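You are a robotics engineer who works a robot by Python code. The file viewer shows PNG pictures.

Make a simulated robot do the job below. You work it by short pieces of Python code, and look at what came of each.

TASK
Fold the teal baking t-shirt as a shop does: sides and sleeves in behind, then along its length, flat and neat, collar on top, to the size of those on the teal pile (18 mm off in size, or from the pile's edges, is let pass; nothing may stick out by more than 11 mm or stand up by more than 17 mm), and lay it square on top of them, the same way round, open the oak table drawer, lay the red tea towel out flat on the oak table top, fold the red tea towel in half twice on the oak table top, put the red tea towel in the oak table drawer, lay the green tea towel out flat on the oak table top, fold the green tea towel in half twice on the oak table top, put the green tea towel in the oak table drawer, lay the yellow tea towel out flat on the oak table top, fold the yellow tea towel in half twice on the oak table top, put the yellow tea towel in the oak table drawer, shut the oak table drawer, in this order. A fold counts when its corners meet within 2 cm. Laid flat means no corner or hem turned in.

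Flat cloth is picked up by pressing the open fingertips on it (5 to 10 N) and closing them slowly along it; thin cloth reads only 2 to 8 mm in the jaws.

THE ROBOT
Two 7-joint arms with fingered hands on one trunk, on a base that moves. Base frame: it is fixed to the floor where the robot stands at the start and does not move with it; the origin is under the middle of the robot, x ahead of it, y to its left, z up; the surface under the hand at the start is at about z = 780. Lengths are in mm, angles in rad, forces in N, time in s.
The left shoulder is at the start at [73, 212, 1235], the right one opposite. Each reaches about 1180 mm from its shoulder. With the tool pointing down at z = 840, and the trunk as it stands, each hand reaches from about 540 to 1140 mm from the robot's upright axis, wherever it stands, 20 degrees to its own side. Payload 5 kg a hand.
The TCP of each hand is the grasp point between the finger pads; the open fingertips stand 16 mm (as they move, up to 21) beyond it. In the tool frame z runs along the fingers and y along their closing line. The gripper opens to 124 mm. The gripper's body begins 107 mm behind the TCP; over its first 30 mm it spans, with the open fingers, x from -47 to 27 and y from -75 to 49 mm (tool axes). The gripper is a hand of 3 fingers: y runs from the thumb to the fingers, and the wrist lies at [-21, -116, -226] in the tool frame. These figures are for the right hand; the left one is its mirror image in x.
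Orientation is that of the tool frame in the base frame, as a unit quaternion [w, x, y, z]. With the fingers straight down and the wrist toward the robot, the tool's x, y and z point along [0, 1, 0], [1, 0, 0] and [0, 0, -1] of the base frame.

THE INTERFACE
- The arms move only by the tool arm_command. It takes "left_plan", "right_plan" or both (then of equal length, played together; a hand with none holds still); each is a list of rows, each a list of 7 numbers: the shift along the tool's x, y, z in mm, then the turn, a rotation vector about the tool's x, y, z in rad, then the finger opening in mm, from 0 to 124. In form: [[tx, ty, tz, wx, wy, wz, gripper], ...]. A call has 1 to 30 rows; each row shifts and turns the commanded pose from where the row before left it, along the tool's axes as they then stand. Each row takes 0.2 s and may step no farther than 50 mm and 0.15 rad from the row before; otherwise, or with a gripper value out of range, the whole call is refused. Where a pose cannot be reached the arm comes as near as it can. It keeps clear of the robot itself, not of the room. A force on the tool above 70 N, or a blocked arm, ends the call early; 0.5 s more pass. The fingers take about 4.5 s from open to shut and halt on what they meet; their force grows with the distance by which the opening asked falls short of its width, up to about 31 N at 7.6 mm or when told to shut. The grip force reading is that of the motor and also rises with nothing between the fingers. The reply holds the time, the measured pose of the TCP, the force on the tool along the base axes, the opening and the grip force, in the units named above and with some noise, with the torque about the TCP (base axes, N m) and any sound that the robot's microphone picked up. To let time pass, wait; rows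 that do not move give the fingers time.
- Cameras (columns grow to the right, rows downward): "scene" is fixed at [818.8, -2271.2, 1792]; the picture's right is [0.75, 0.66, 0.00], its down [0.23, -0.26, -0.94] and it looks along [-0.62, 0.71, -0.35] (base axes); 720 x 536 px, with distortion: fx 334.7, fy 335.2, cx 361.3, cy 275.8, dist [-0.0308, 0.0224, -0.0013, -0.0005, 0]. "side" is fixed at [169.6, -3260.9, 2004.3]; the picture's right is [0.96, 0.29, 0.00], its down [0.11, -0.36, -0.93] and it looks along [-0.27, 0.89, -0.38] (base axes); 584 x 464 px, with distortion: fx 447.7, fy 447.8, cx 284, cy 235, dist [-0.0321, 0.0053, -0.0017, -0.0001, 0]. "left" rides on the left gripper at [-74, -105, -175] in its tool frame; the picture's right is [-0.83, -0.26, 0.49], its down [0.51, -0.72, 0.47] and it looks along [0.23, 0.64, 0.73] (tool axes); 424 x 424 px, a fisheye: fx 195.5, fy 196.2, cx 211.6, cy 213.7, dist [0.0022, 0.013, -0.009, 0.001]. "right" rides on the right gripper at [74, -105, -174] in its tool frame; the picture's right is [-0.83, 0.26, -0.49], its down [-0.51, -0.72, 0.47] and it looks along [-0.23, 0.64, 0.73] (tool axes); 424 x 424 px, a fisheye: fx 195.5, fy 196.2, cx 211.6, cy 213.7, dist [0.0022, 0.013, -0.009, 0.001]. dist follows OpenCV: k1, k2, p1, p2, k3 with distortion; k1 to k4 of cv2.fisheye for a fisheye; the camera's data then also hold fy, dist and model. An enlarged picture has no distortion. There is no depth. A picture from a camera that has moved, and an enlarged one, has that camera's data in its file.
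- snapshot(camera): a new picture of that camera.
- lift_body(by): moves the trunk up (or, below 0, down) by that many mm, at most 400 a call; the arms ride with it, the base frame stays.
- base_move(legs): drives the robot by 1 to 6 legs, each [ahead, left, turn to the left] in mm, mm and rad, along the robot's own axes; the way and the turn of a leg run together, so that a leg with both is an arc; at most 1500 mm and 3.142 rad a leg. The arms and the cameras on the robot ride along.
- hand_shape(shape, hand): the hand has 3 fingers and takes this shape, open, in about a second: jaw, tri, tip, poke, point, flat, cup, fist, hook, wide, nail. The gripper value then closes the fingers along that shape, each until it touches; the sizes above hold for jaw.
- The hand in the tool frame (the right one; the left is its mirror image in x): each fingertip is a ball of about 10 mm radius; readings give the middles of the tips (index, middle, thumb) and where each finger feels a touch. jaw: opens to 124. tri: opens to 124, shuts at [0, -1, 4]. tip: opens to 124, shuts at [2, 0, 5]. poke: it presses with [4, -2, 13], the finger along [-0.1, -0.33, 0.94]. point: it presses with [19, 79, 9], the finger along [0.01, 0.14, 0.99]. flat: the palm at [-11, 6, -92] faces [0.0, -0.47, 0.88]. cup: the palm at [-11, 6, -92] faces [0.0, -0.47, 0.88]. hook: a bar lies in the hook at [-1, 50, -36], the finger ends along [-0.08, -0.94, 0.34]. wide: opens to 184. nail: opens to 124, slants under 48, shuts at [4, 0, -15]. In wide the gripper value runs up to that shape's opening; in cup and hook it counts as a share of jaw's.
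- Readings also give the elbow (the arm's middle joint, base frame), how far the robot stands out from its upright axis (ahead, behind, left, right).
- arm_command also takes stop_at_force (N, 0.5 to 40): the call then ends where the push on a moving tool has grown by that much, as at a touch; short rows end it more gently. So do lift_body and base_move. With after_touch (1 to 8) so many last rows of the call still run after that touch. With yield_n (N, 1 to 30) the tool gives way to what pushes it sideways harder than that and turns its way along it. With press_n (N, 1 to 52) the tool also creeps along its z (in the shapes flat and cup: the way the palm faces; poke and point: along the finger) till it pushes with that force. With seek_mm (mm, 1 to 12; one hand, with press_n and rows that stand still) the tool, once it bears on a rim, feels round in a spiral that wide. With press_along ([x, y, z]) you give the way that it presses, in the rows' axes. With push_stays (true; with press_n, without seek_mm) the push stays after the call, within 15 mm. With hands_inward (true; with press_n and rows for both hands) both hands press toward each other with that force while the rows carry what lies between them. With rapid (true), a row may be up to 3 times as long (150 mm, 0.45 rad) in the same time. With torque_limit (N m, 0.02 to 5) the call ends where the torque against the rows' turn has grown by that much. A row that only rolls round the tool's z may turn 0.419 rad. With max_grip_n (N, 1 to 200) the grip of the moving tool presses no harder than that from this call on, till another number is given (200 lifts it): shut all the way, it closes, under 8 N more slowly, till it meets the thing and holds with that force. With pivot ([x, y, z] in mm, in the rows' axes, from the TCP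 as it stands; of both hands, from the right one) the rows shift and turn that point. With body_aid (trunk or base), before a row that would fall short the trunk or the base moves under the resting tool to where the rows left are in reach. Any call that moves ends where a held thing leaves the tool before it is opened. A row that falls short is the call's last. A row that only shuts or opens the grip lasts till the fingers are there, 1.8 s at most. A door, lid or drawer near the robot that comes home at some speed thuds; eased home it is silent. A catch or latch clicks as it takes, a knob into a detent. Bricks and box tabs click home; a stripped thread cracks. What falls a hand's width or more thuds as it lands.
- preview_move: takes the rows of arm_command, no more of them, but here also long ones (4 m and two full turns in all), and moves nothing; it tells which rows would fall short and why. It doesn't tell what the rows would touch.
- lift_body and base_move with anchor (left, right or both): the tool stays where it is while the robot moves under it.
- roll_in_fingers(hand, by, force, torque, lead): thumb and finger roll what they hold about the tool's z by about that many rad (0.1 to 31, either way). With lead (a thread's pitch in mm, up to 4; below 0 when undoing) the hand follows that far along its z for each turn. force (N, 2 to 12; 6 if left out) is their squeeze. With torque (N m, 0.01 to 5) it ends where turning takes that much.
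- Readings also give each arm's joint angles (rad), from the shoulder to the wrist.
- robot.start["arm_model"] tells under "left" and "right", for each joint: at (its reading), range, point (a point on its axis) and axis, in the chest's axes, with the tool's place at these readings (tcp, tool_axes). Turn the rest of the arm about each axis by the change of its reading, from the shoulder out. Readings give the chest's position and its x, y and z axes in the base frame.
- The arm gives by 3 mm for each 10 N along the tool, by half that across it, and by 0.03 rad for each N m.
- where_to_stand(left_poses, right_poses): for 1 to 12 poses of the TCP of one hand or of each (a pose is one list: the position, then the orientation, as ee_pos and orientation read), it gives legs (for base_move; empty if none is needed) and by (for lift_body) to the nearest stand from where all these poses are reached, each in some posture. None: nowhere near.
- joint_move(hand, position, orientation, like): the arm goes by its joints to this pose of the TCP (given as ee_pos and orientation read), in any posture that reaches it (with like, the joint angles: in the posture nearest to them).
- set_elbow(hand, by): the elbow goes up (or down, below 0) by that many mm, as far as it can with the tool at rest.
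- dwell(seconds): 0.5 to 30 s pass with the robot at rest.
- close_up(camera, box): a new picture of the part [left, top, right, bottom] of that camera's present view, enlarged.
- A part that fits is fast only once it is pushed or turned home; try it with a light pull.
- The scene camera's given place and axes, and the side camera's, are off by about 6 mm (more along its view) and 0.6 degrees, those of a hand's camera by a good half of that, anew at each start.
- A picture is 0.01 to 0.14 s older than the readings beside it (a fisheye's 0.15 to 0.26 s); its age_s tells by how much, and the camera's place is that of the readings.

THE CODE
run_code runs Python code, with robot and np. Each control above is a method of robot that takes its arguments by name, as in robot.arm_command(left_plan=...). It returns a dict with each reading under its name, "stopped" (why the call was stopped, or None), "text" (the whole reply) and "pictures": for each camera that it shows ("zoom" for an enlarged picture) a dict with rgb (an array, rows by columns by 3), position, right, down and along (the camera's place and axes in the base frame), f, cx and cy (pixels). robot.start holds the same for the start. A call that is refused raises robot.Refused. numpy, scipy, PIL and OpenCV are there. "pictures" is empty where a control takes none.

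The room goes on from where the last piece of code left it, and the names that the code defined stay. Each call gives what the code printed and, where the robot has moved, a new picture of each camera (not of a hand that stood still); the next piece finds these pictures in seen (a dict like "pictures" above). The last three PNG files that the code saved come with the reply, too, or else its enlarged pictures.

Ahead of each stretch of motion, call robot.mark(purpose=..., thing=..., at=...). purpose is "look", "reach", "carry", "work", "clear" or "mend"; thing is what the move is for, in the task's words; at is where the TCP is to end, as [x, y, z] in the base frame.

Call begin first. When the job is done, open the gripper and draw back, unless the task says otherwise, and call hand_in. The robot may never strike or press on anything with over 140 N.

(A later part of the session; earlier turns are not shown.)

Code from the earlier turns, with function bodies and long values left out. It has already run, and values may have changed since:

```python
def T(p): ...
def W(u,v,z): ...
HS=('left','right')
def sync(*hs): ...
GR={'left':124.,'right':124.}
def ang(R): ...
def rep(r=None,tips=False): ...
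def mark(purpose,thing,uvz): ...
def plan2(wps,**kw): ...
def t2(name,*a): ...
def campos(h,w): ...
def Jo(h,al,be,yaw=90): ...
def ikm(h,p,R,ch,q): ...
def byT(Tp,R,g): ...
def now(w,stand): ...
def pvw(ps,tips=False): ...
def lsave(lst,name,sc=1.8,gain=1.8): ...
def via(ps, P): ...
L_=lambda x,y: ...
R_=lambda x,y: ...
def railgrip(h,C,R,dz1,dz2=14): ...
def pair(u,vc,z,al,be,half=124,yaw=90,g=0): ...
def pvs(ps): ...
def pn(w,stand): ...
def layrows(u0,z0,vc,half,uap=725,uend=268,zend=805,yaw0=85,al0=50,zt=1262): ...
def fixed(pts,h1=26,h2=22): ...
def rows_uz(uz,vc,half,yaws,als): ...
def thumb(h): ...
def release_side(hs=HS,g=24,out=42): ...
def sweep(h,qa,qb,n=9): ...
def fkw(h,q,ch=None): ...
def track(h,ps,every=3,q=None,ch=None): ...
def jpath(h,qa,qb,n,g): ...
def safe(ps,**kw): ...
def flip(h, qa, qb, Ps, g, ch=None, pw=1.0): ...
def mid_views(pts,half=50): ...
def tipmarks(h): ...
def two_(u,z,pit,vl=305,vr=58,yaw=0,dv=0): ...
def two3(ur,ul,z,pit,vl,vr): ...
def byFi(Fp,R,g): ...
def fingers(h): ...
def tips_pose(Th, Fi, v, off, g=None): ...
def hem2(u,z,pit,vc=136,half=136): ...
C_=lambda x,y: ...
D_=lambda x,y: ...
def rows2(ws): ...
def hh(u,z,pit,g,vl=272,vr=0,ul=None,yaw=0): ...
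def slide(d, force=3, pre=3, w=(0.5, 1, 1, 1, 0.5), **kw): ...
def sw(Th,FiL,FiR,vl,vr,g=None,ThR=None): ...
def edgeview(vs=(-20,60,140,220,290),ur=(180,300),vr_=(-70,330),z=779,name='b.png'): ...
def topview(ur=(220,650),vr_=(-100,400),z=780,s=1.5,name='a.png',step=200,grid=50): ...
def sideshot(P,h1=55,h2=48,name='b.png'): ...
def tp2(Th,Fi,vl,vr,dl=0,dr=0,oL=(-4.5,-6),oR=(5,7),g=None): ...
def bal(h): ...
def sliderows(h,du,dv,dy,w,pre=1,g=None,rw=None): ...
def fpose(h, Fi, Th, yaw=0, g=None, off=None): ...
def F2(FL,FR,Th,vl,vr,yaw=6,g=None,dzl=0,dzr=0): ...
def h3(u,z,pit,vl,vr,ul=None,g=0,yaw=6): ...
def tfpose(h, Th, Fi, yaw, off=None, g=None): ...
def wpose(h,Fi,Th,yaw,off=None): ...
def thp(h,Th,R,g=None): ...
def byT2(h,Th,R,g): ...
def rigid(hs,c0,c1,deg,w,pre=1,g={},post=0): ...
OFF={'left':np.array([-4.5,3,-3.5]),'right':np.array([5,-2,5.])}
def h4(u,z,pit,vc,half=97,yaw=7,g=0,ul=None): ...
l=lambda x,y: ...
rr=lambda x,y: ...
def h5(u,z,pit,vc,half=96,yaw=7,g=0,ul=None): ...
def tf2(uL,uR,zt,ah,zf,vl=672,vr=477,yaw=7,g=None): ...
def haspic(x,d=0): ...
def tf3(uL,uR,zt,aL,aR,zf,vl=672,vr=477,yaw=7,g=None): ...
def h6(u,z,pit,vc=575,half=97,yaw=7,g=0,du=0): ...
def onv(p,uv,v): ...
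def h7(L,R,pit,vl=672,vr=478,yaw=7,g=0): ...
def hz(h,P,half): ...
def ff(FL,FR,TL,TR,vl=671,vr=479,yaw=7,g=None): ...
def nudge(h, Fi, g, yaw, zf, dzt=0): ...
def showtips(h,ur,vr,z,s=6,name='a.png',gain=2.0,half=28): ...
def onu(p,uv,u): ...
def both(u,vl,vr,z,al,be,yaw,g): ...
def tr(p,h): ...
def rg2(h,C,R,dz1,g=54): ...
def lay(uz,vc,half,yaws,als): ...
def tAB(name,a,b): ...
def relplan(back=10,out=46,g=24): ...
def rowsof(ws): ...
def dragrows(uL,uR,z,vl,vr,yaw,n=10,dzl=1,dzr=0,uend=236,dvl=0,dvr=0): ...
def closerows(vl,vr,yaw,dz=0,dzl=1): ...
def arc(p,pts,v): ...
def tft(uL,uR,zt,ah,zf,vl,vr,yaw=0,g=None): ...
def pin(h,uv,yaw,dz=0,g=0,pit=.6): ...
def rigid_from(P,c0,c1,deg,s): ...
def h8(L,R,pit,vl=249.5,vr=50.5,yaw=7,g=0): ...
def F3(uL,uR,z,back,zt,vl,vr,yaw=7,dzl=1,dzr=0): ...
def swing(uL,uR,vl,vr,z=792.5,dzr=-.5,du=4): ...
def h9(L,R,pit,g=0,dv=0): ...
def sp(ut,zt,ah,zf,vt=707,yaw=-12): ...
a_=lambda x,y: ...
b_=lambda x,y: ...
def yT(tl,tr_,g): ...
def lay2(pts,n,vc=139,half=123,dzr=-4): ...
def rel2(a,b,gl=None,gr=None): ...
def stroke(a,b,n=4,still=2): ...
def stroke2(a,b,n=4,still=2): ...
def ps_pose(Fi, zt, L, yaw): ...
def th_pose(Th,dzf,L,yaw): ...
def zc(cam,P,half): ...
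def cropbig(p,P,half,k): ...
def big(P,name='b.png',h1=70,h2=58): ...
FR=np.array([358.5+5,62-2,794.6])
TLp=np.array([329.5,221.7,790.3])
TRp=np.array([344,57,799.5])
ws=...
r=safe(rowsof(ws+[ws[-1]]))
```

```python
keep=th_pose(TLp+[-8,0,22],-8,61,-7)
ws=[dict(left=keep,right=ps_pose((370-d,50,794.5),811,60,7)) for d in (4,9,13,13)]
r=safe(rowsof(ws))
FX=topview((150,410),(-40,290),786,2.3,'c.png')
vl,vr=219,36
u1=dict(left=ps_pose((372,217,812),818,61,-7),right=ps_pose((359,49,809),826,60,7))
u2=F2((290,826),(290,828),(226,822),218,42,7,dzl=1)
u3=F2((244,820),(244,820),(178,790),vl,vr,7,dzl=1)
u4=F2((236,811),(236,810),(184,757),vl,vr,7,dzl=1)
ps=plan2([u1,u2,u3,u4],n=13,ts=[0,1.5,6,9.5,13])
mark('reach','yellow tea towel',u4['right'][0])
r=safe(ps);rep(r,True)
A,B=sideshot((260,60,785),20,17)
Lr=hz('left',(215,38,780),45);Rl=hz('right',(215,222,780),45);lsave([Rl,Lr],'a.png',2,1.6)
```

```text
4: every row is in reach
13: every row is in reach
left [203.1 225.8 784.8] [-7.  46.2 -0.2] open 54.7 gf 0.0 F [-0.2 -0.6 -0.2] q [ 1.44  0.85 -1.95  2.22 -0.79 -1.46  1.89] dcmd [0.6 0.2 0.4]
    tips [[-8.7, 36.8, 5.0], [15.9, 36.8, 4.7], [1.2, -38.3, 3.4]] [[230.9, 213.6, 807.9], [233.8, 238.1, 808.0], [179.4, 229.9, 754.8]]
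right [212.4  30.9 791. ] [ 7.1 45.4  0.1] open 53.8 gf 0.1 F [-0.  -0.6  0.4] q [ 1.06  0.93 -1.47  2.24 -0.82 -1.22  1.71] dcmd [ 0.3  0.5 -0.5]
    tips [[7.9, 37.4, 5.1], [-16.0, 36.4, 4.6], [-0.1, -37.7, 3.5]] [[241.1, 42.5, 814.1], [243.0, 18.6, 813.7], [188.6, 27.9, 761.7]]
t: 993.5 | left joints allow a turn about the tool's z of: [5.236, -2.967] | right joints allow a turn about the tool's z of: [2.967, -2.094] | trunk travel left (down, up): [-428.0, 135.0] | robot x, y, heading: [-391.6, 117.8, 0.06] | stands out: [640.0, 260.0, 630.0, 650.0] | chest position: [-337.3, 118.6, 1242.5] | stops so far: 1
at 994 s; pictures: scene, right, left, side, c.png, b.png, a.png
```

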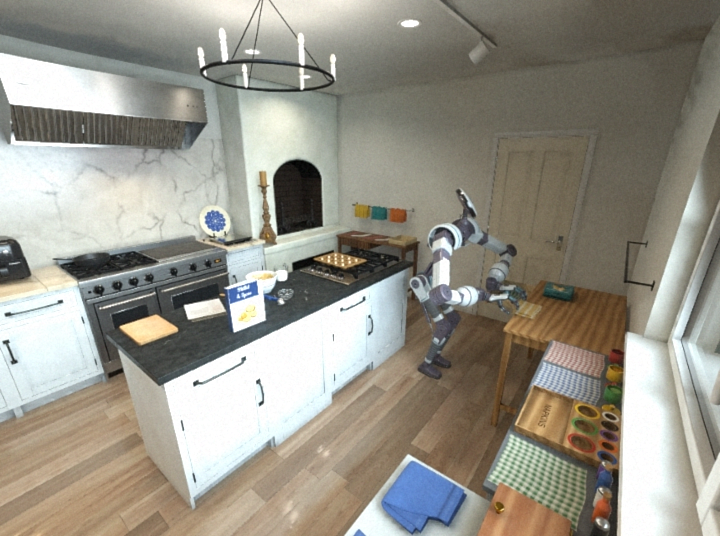

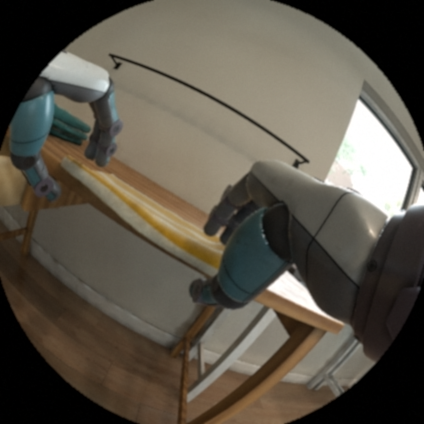

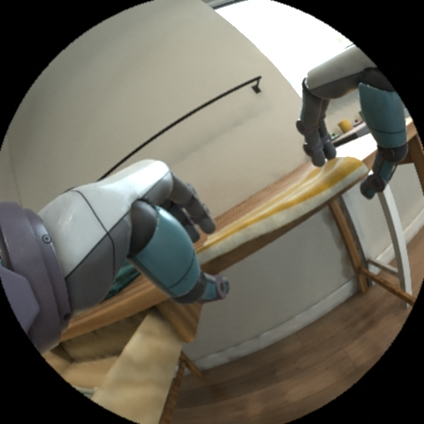

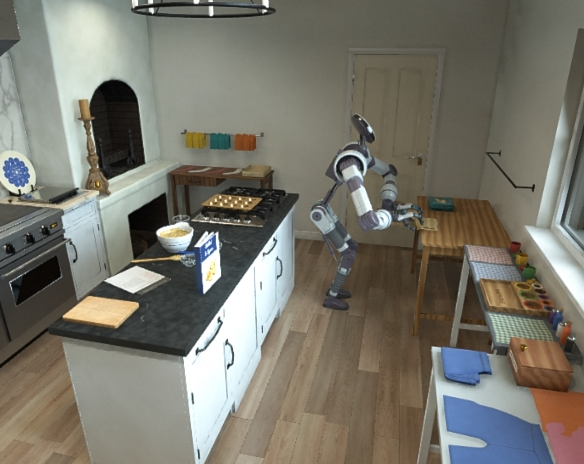

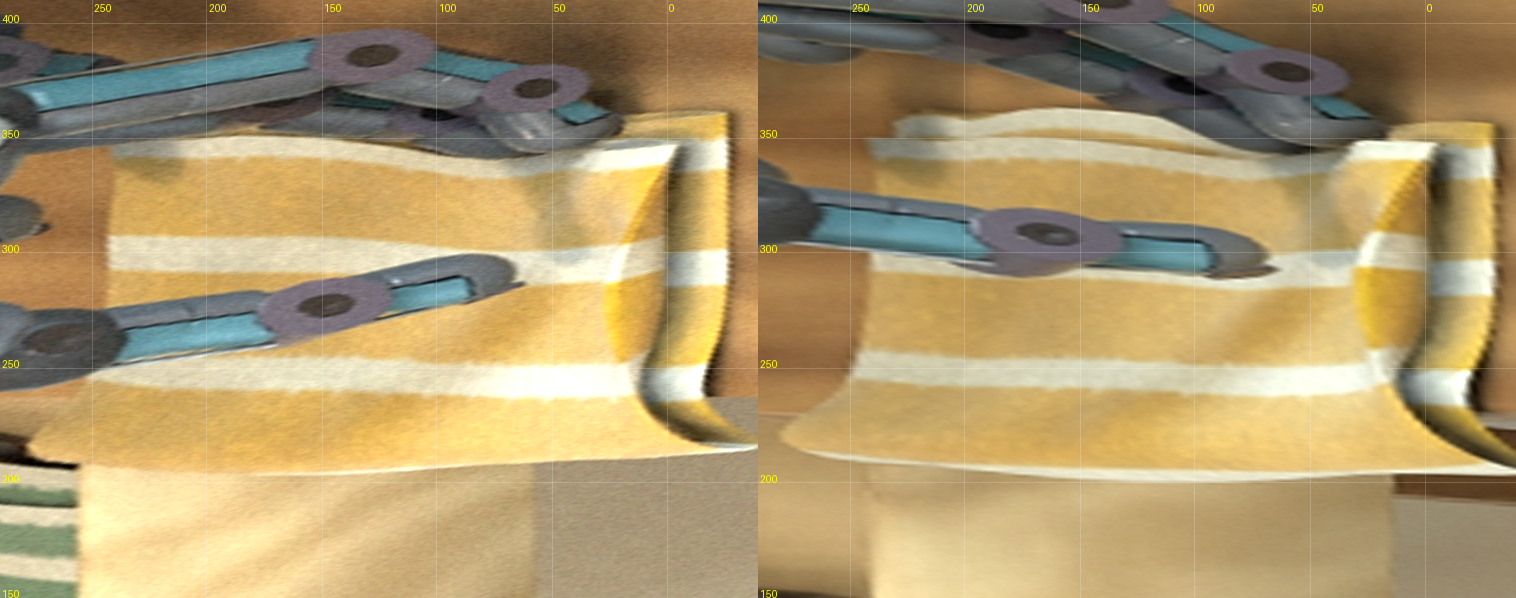

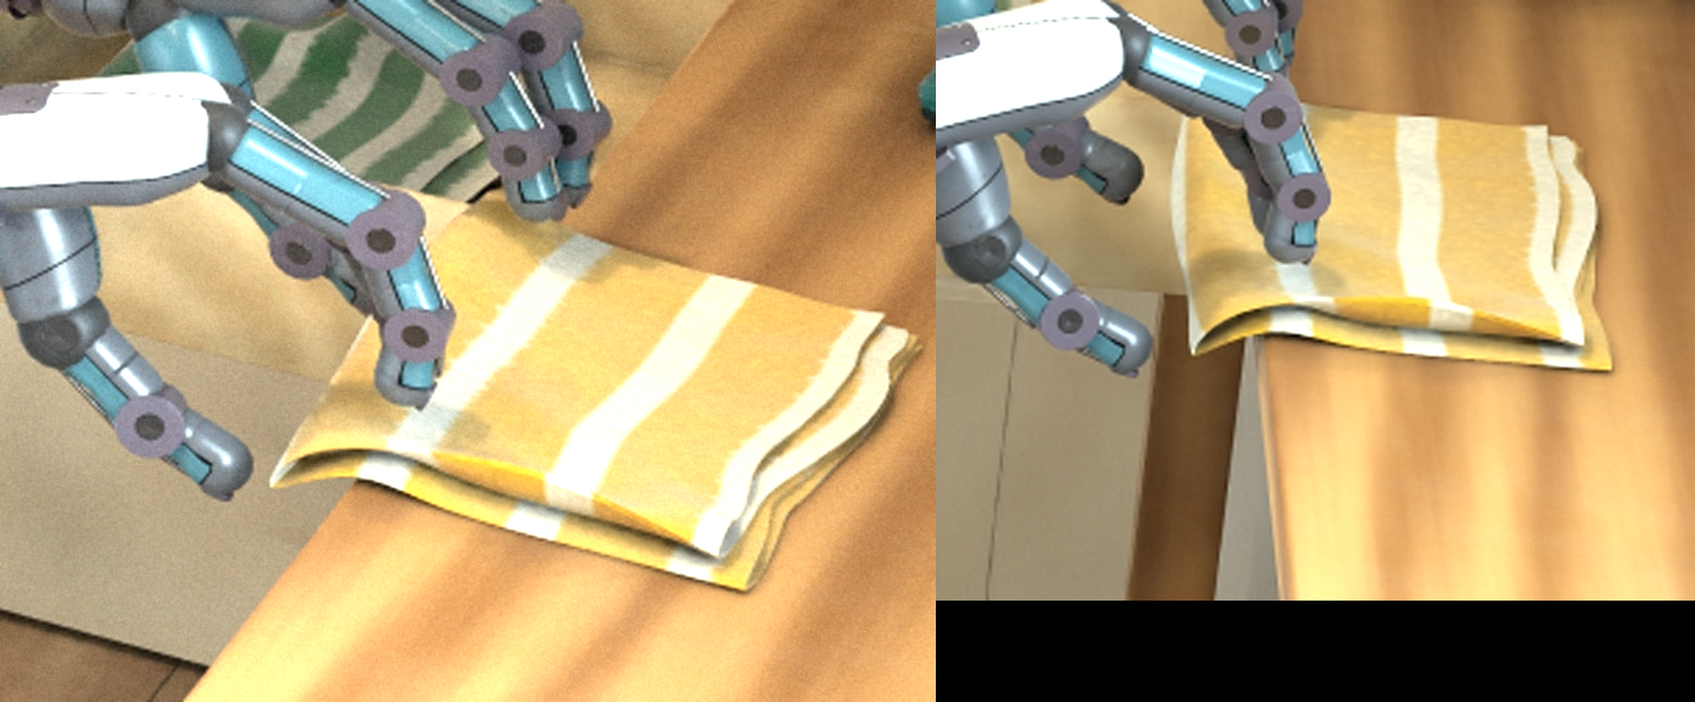

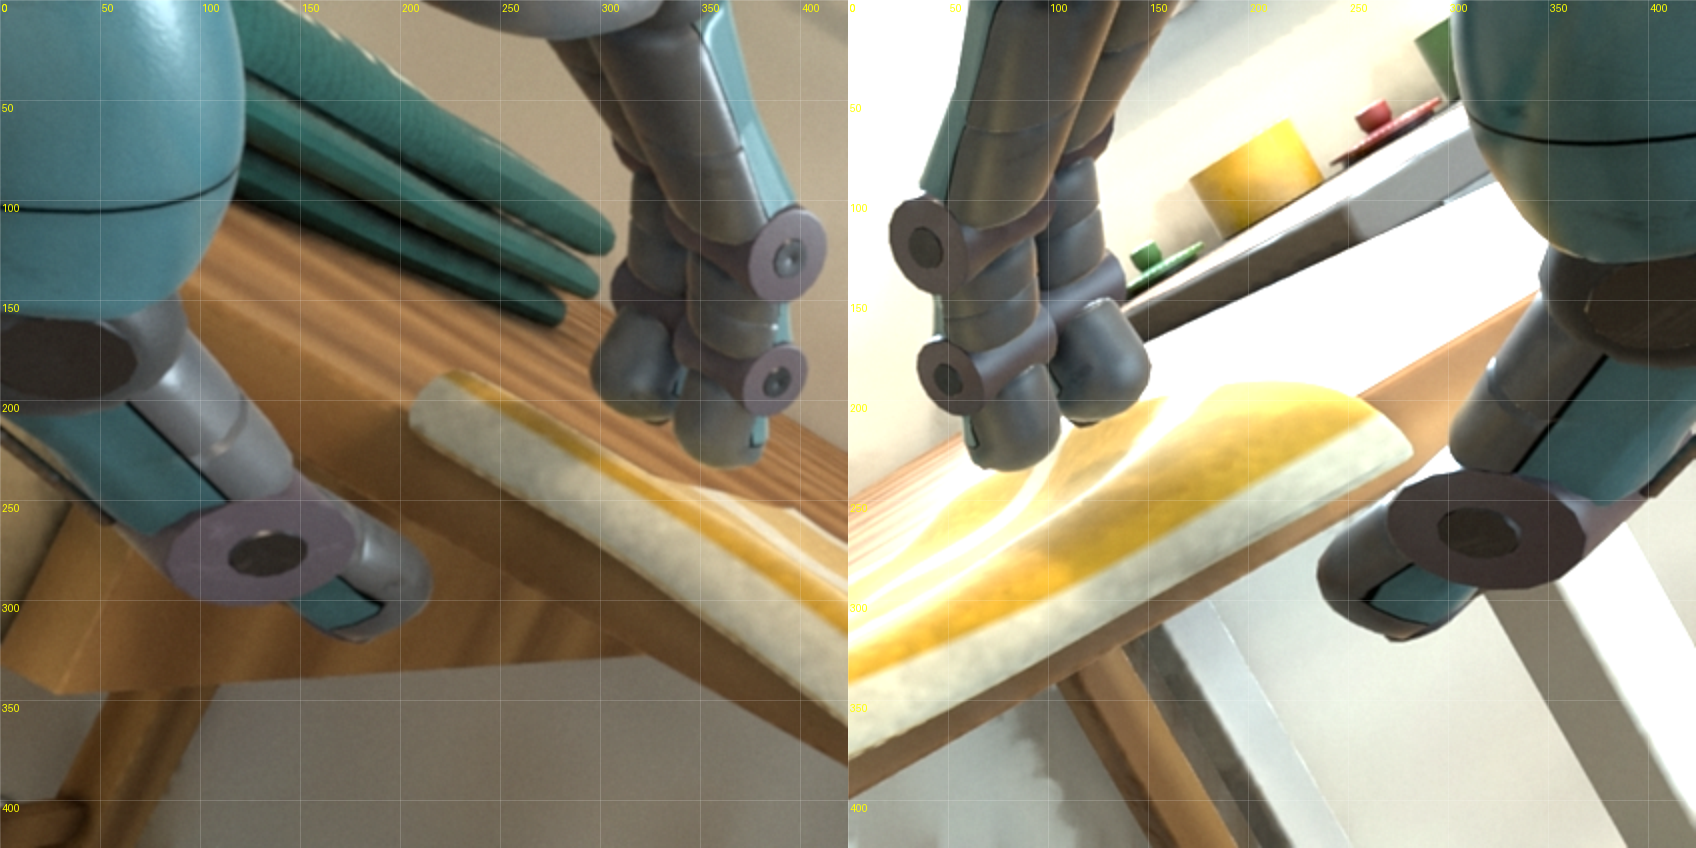

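```python
Rt=tr(Rl,'right');Lt=tr(Lr,'left')
tl=thumb('left')-OFF['left'];trr=thumb('right')-OFF['right']
eL=onv(Rt,(188,296),tl[1])-tl;eR=onv(Lt,(263,292),trr[1])-trr;print('cam err',eL.round(1),eR.round(1))
for px in [(204,207),(209,218),(227,185)]: print('L',(onv(Rt,px,244)-eL).round(1))
for px in [(283,226),(262,203),(210,191)]: print('R',(onv(Lt,px,-3)-eR).round(1))
for n,a,b in [('noseR',(271,487),(1194,355)),('L1',(884,313),(1547,126)),('L2',(906,329),(1568,137)),('L3',(922,343),(1579,150)),('topR',(720,556),(1583,344)),('lowR',(747,591),(1611,370))]: tAB(n,a,b)
def wr(h,P,R): return T(P+R@np.array([21 if h=='left' else -21,-116,-226]))
for F_,t_ in [((231,793),(215,763)),((231,793),(215,757)),((236,792.5),(215,760))]:
    w_=F2(F_,F_,t_,vl if F_[0]<235 else 249,vr,7,dzl=1)['left'];P,R=W(*w_[0]),w_[1];print(ang(R).round(),wr('left',P,R).round())
    track('left',[(P,R,0)],1)
```

```text
cam err [15.5  0.  -9.5] [0.8 0.  1. ]
L [192.2 244.  790.6]
L [196.6 244.  786.3]
L [196.6 244.  802.3]
R [202.9  -3.  768.1]
R [205.9  -3.  779.5]
R [224.7  -3.  791. ]
noseR [208.2  -1.  767.2] [0.2, 0.2]
L1 [350.5 242.  786.1] [0.4, 0.4]
L2 [358.8 238.9 783.2] [0.4, 0.4]
L3 [364.1 243.9 776.8] [0.9, 0.9]
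topR [348.4  -1.5 784.5] [0.0, 0.0]
lowR [359.   -7.2 777.1] [0.0, 0.0]
[-7. 62.  0.] [-35. 275. 782.]
    l [215. 223. 777.] [-7. 62.  0.] [ 1.35  0.79 -1.95  2.06 -1.12 -1.54  2.  ] 0 [-50. 670. 990.]
[-7. 66. -0.] [-35. 275. 761.]
    l [215. 223. 774.] [-7. 66. -0.] [ 1.34  0.77 -1.96  2.01 -1.2  -1.58  2.04] 0 [-50. 660. 980.]
[-7. 57.  0.] [-31. 305. 802.]
    l [218. 254. 776.] [-7. 57.  0.] [ 1.38  0.87 -1.95  2.11 -1.04 -1.47  2.02] 0 [ -60.  690. 1010.]
at 994 s; pictures: none, as the robot has not moved
```

```python
KL=np.array([(236,811,184,757),(233,809,193,753),(228,807,200,754),(228,802,206,759.5),(230,797,211,761.5),(231,793.5,215,763.5),(231,793,217,767),(229,794.5,217,772),(227,796,216,775),(225,800,214,780)])
KR=np.array([(236,810,184,757),(233,808,195,750),(229,805,205,748),(228,801,211,751),(229,796,214,754),(230,792.5,217,758),(230,792.5,218,765),(228,794,217,771),(226.5,796,216,775),(225,800,214,780)])
ts=np.array([0,2,4,6,7.3,8.6,10,11,12,13]);ws=[]
for t in range(1,14):
    w_={}
    for h,K,v_,y_,dz in(('left',KL,vl,-7,1),('right',KR,vr,7,0)):
        k=[np.interp(t,ts,K[:,j]) for j in range(4)]
        w_[h]=fpose(h,(k[0],v_,k[1]+dz),(k[2],k[3]+dz),y_,{11:4,12:0,13:0}.get(t))
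    ws.append(w_)
ps=rowsof(ws+[ws[-1]]*2)
for h in HS: print([round(ang(R)[1]) for p,R,g in ps[h]],[round(g) for p,R,g in ps[h]])
mark('work','yellow tea towel',ws[-1]['right'][0])
r=safe(ps,max_grip_n=16);rep(r,True)
A,B=sideshot((260,60,785),20,17)
FX=topview((150,410),(-40,290),786,2.3,'c.png')
Lr=hz('left',(215,38,785),40);Rl=hz('right',(215,222,785),40);lsave([Rl,Lr],'a.png',2,1.6)
```

```text
[50, 54, 58, 62, 62, 62, 62, 62, 62, 62, 62, 62, 61, 61, 61] [51, 48, 44, 40, 33, 27, 22, 16, 12, 9, 4, 0, 0, 0, 0]
[51, 57, 61, 67, 69, 71, 70, 70, 68, 66, 64, 63, 61, 61, 61] [51, 49, 45, 41, 37, 32, 26, 20, 14, 10, 4, 0, 0, 0, 0]
15: every row is in reach
left [211.6 223.1 789.5] [-7.2 61.3  0.1] open 0.0 gf 16.2 F [ 0.8 -1.8  0.8] q [ 1.37  0.8  -1.96  2.1  -1.1  -1.55  1.99] dcmd [ 0.3 -0.  -0. ]
    tips [[-9.0, 6.8, 5.4], [16.1, 7.7, 6.0], [-1.0, -14.7, 4.3]] [[218.4, 213.2, 792.9], [222.5, 238.0, 793.4], [208.2, 222.5, 774.5]]
right [220.8  33.3 797.3] [ 7.  61.3 -0.1] open 0.0 gf 16.6 F [0.6 1.  1.8] q [ 1.    0.88 -1.49  2.11 -1.21 -1.27  1.89] dcmd [-0.   0.5  0.3]
    tips [[8.4, 5.2, 6.2], [-15.3, 4.6, 4.9], [0.1, -16.0, 4.1]] [[227.7, 42.6, 798.9], [229.1, 18.9, 799.0], [216.8, 32.9, 781.3]]
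t: 996.9 | left_mean force: [0.92, -1.43, 0.23] | right_mean force: [0.24, 0.6, 0.95] | left joints allow a turn about the tool's z of: [4.712, -3.316] | right joints allow a turn about the tool's z of: [3.316, -4.712] | trunk travel left (down, up): [-428.0, 135.0] | robot x, y, heading: [-391.6, 117.8, 0.06] | stands out: [630.0, 260.0, 620.0, 640.0] | chest position: [-337.5, 118.7, 1243.1] | stops so far: 1
at 997 s; pictures: scene, right, left, side, b.png, c.png, a.png
```

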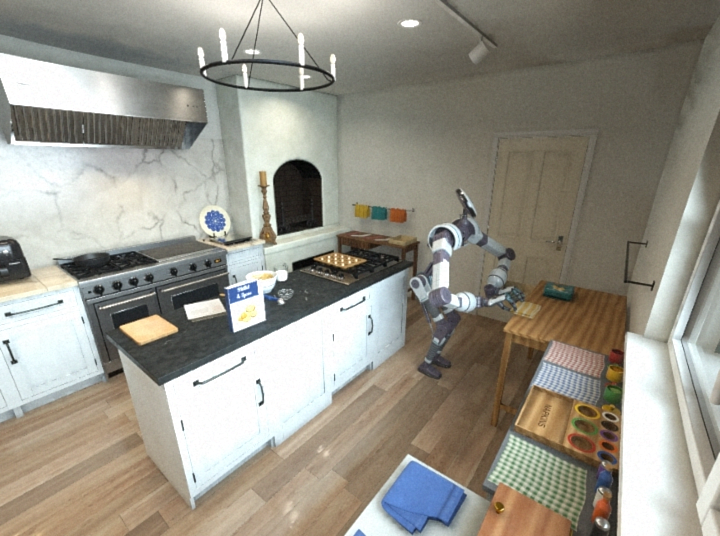

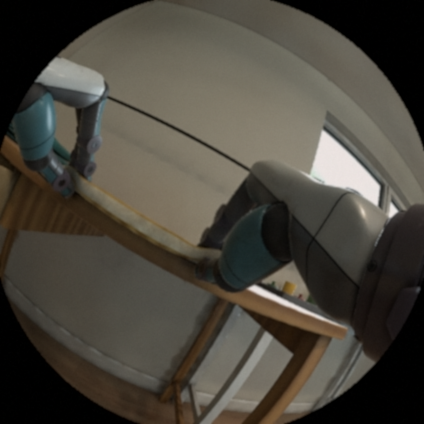

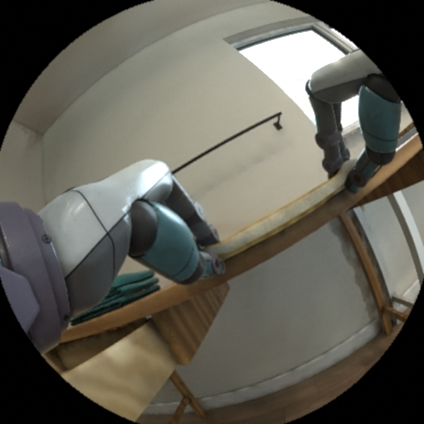

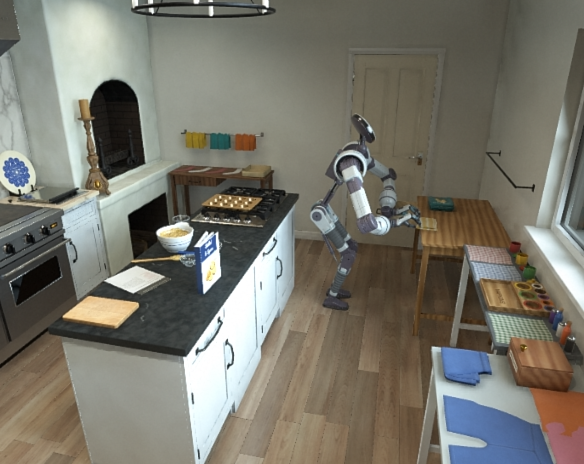

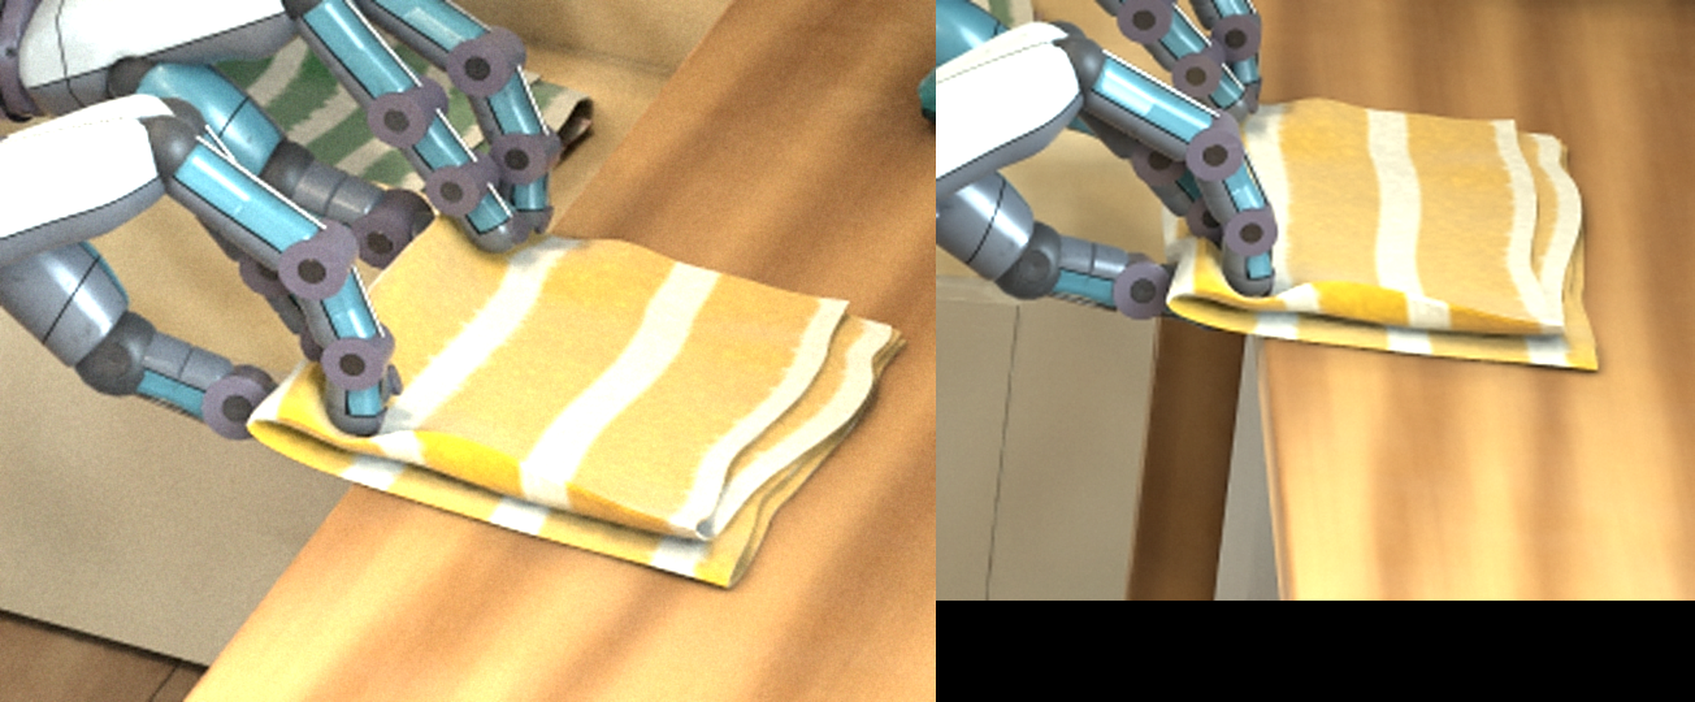

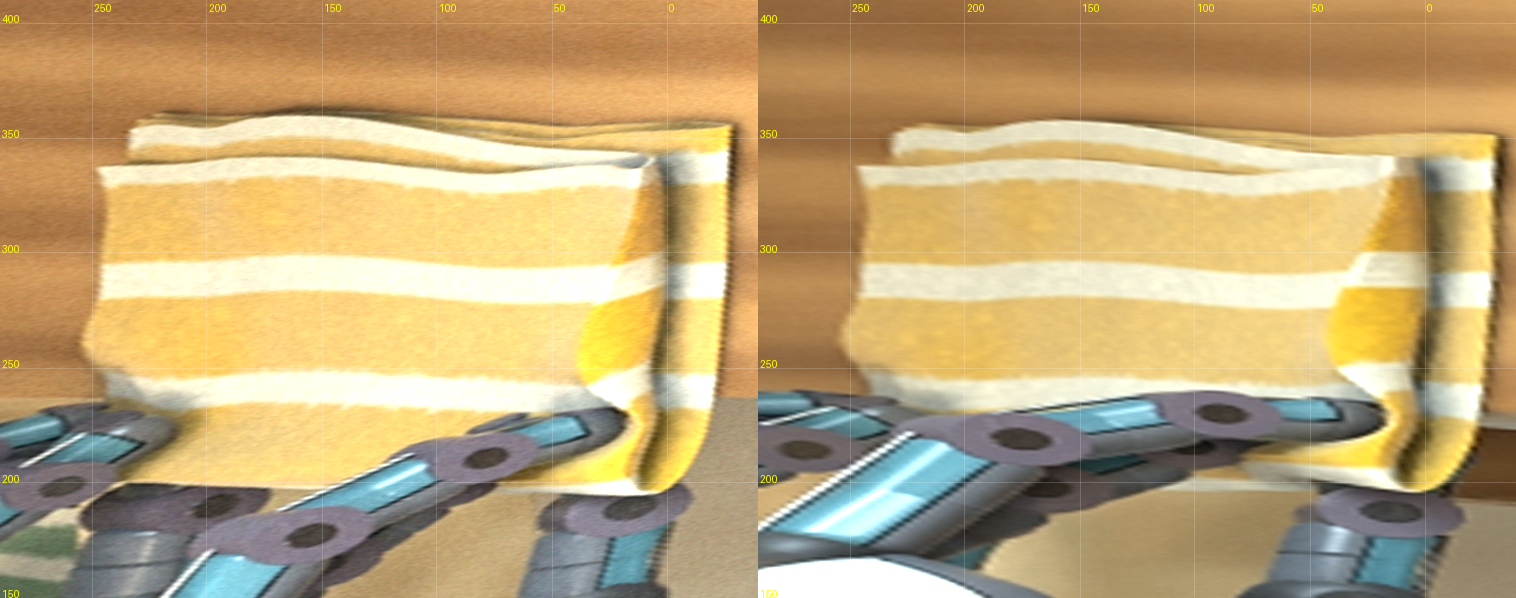

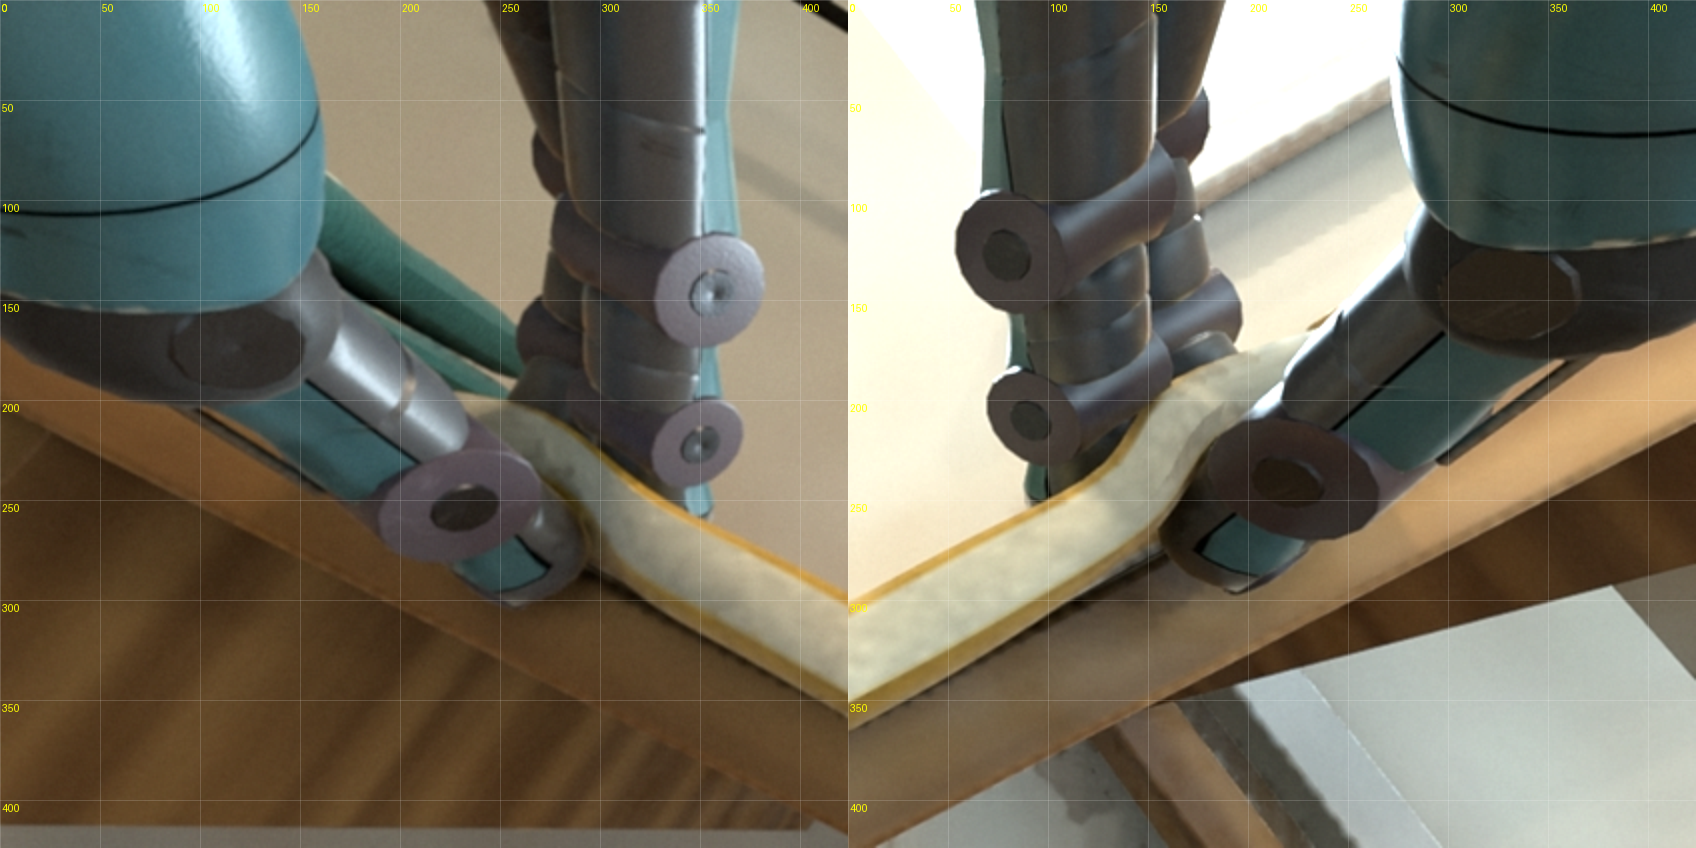

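```python
import inspect, linecache
rep(None,True)
Lr=hz('left',(280,30,785),50);Rl=hz('right',(290,230,785),50)
lsave([Rl,Lr],'a.png',1.8,1.6)
A,B=sideshot((285,120,790),26,24)
```

```text
left [211.6 223.1 789.5] [-7.2 61.3  0.1] open 0.0 gf 16.2 F [ 0.8 -1.8  0.8] q [ 1.37  0.8  -1.96  2.1  -1.1  -1.55  1.99] dcmd [ 0.3 -0.  -0. ]
    tips [[-9.0, 6.8, 5.4], [16.1, 7.7, 6.0], [-1.0, -14.7, 4.3]] [[218.4, 213.2, 792.9], [222.5, 238.0, 793.4], [208.2, 222.5, 774.5]]
right [220.8  33.3 797.3] [ 7.  61.3 -0.1] open 0.0 gf 16.6 F [0.6 1.  1.8] q [ 1.    0.88 -1.49  2.11 -1.21 -1.27  1.89] dcmd [-0.   0.5  0.3]
    tips [[8.4, 5.2, 6.2], [-15.3, 4.6, 4.9], [0.1, -16.0, 4.1]] [[227.7, 42.6, 798.9], [229.1, 18.9, 799.0], [216.8, 32.9, 781.3]]
at 997 s; pictures: a.png, b.png
```

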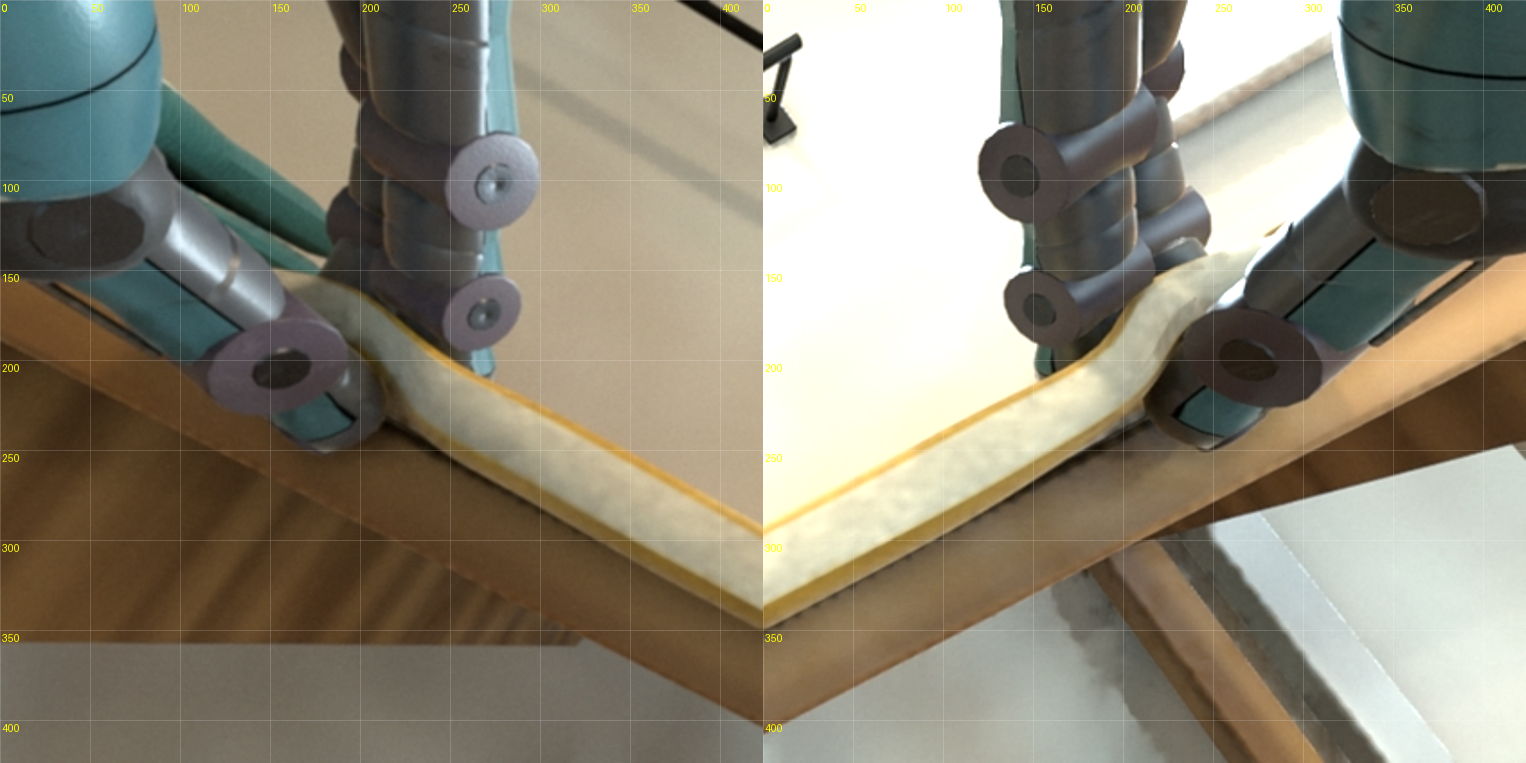

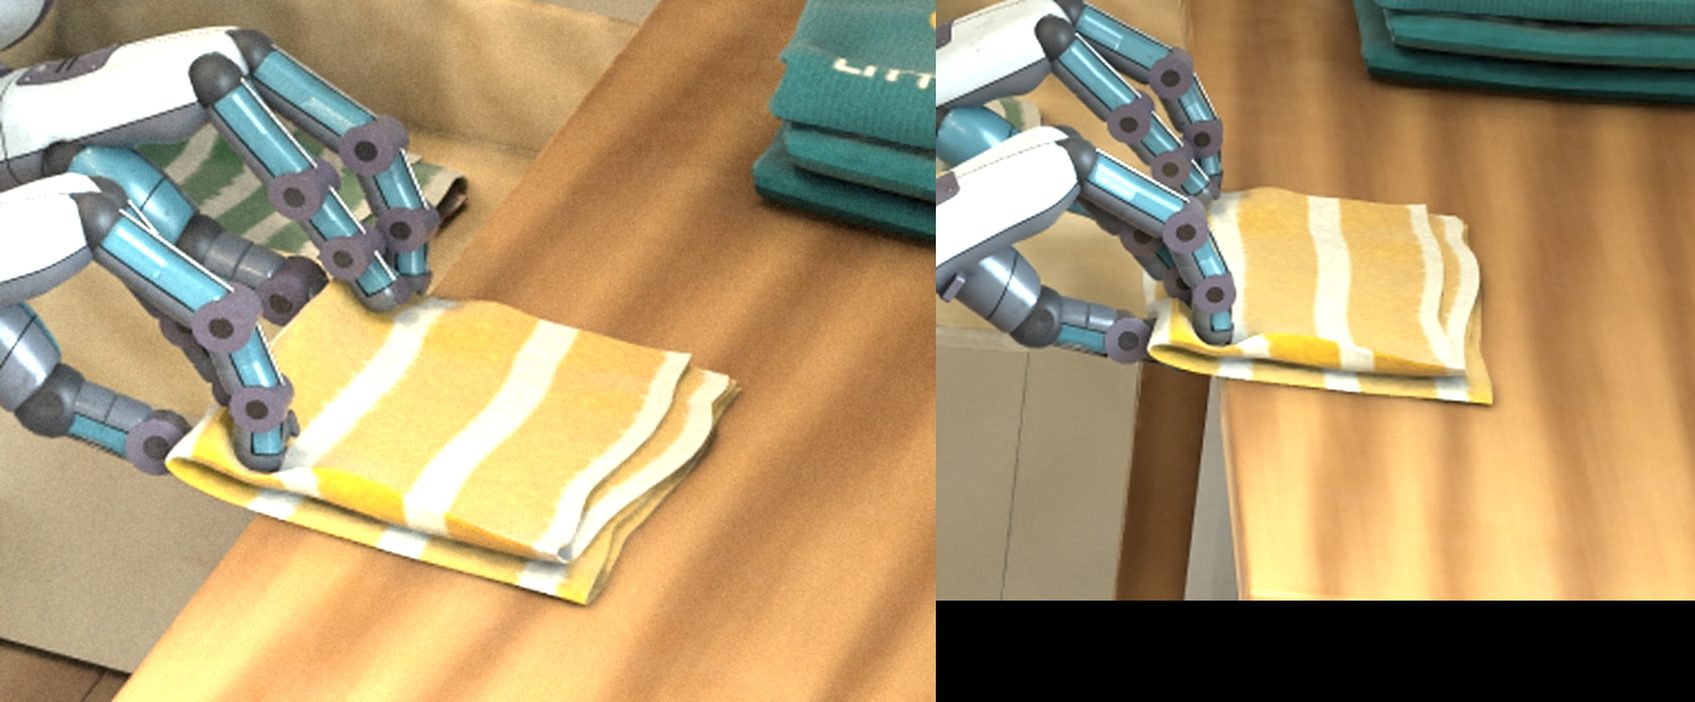

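```python
wp=[h8((218,830),(218,830),44,220.5,35.3),h8((222,890),(222,890),18,220.5,35.3),h8((226,952),(226,952),-2,220.5,35.3)]
mark('carry','yellow tea towel',wp[-1]['right'][0])
ps=plan2(wp,step=25,rot=.11);r=safe(ps);rep(r,True)
Lr=hz('left',(225,35,880),60);Rl=hz('right',(225,225,880),60)
lsave([Rl,Lr],'a.png',1.8,1.6)
A,B=sideshot((240,80,870),36,32)
```

```text
12: every row is in reach
left [221.  223.3 947.7] [-7.2 -1.8 -0.1] open 0.0 gf 15.8 F [-0.7 -3.4 -0.6] q [ 1.96  0.86 -1.62  2.3   0.85 -1.39  1.39] dcmd [-0.5 -0.2  0.2]
    tips [[-9.0, 6.8, 5.4], [15.6, 6.5, 6.5], [-1.0, -13.7, 4.8]] [[226.5, 213.5, 942.1], [229.2, 237.9, 941.0], [207.2, 224.0, 943.3]]
right [230.   34.4 958.7] [ 7.  -1.8  0.2] open 0.0 gf 16.7 F [-0.2  2.5 -0.1] q [ 1.6   0.87 -1.18  2.3   0.8  -1.56  1.17] dcmd [-1.   1.1 -0.3]
    tips [[7.8, 4.5, 5.1], [-14.7, 2.5, 5.1], [1.2, -15.4, 3.7]] [[233.4, 42.7, 953.5], [234.1, 20.1, 953.5], [214.5, 33.7, 955.5]]
t: 1000.3 | left joints allow a turn about the tool's z of: [4.189, -1.571] | right joints allow a turn about the tool's z of: [1.571, -4.189] | trunk travel left (down, up): [-428.0, 135.0] | robot x, y, heading: [-391.7, 117.8, 0.06] | stands out: [670.0, 260.0, 630.0, 640.0] | chest position: [-337.3, 118.5, 1242.7] | stops so far: 1
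at 1001 s; pictures: scene, right, left, side, a.png, b.png
```

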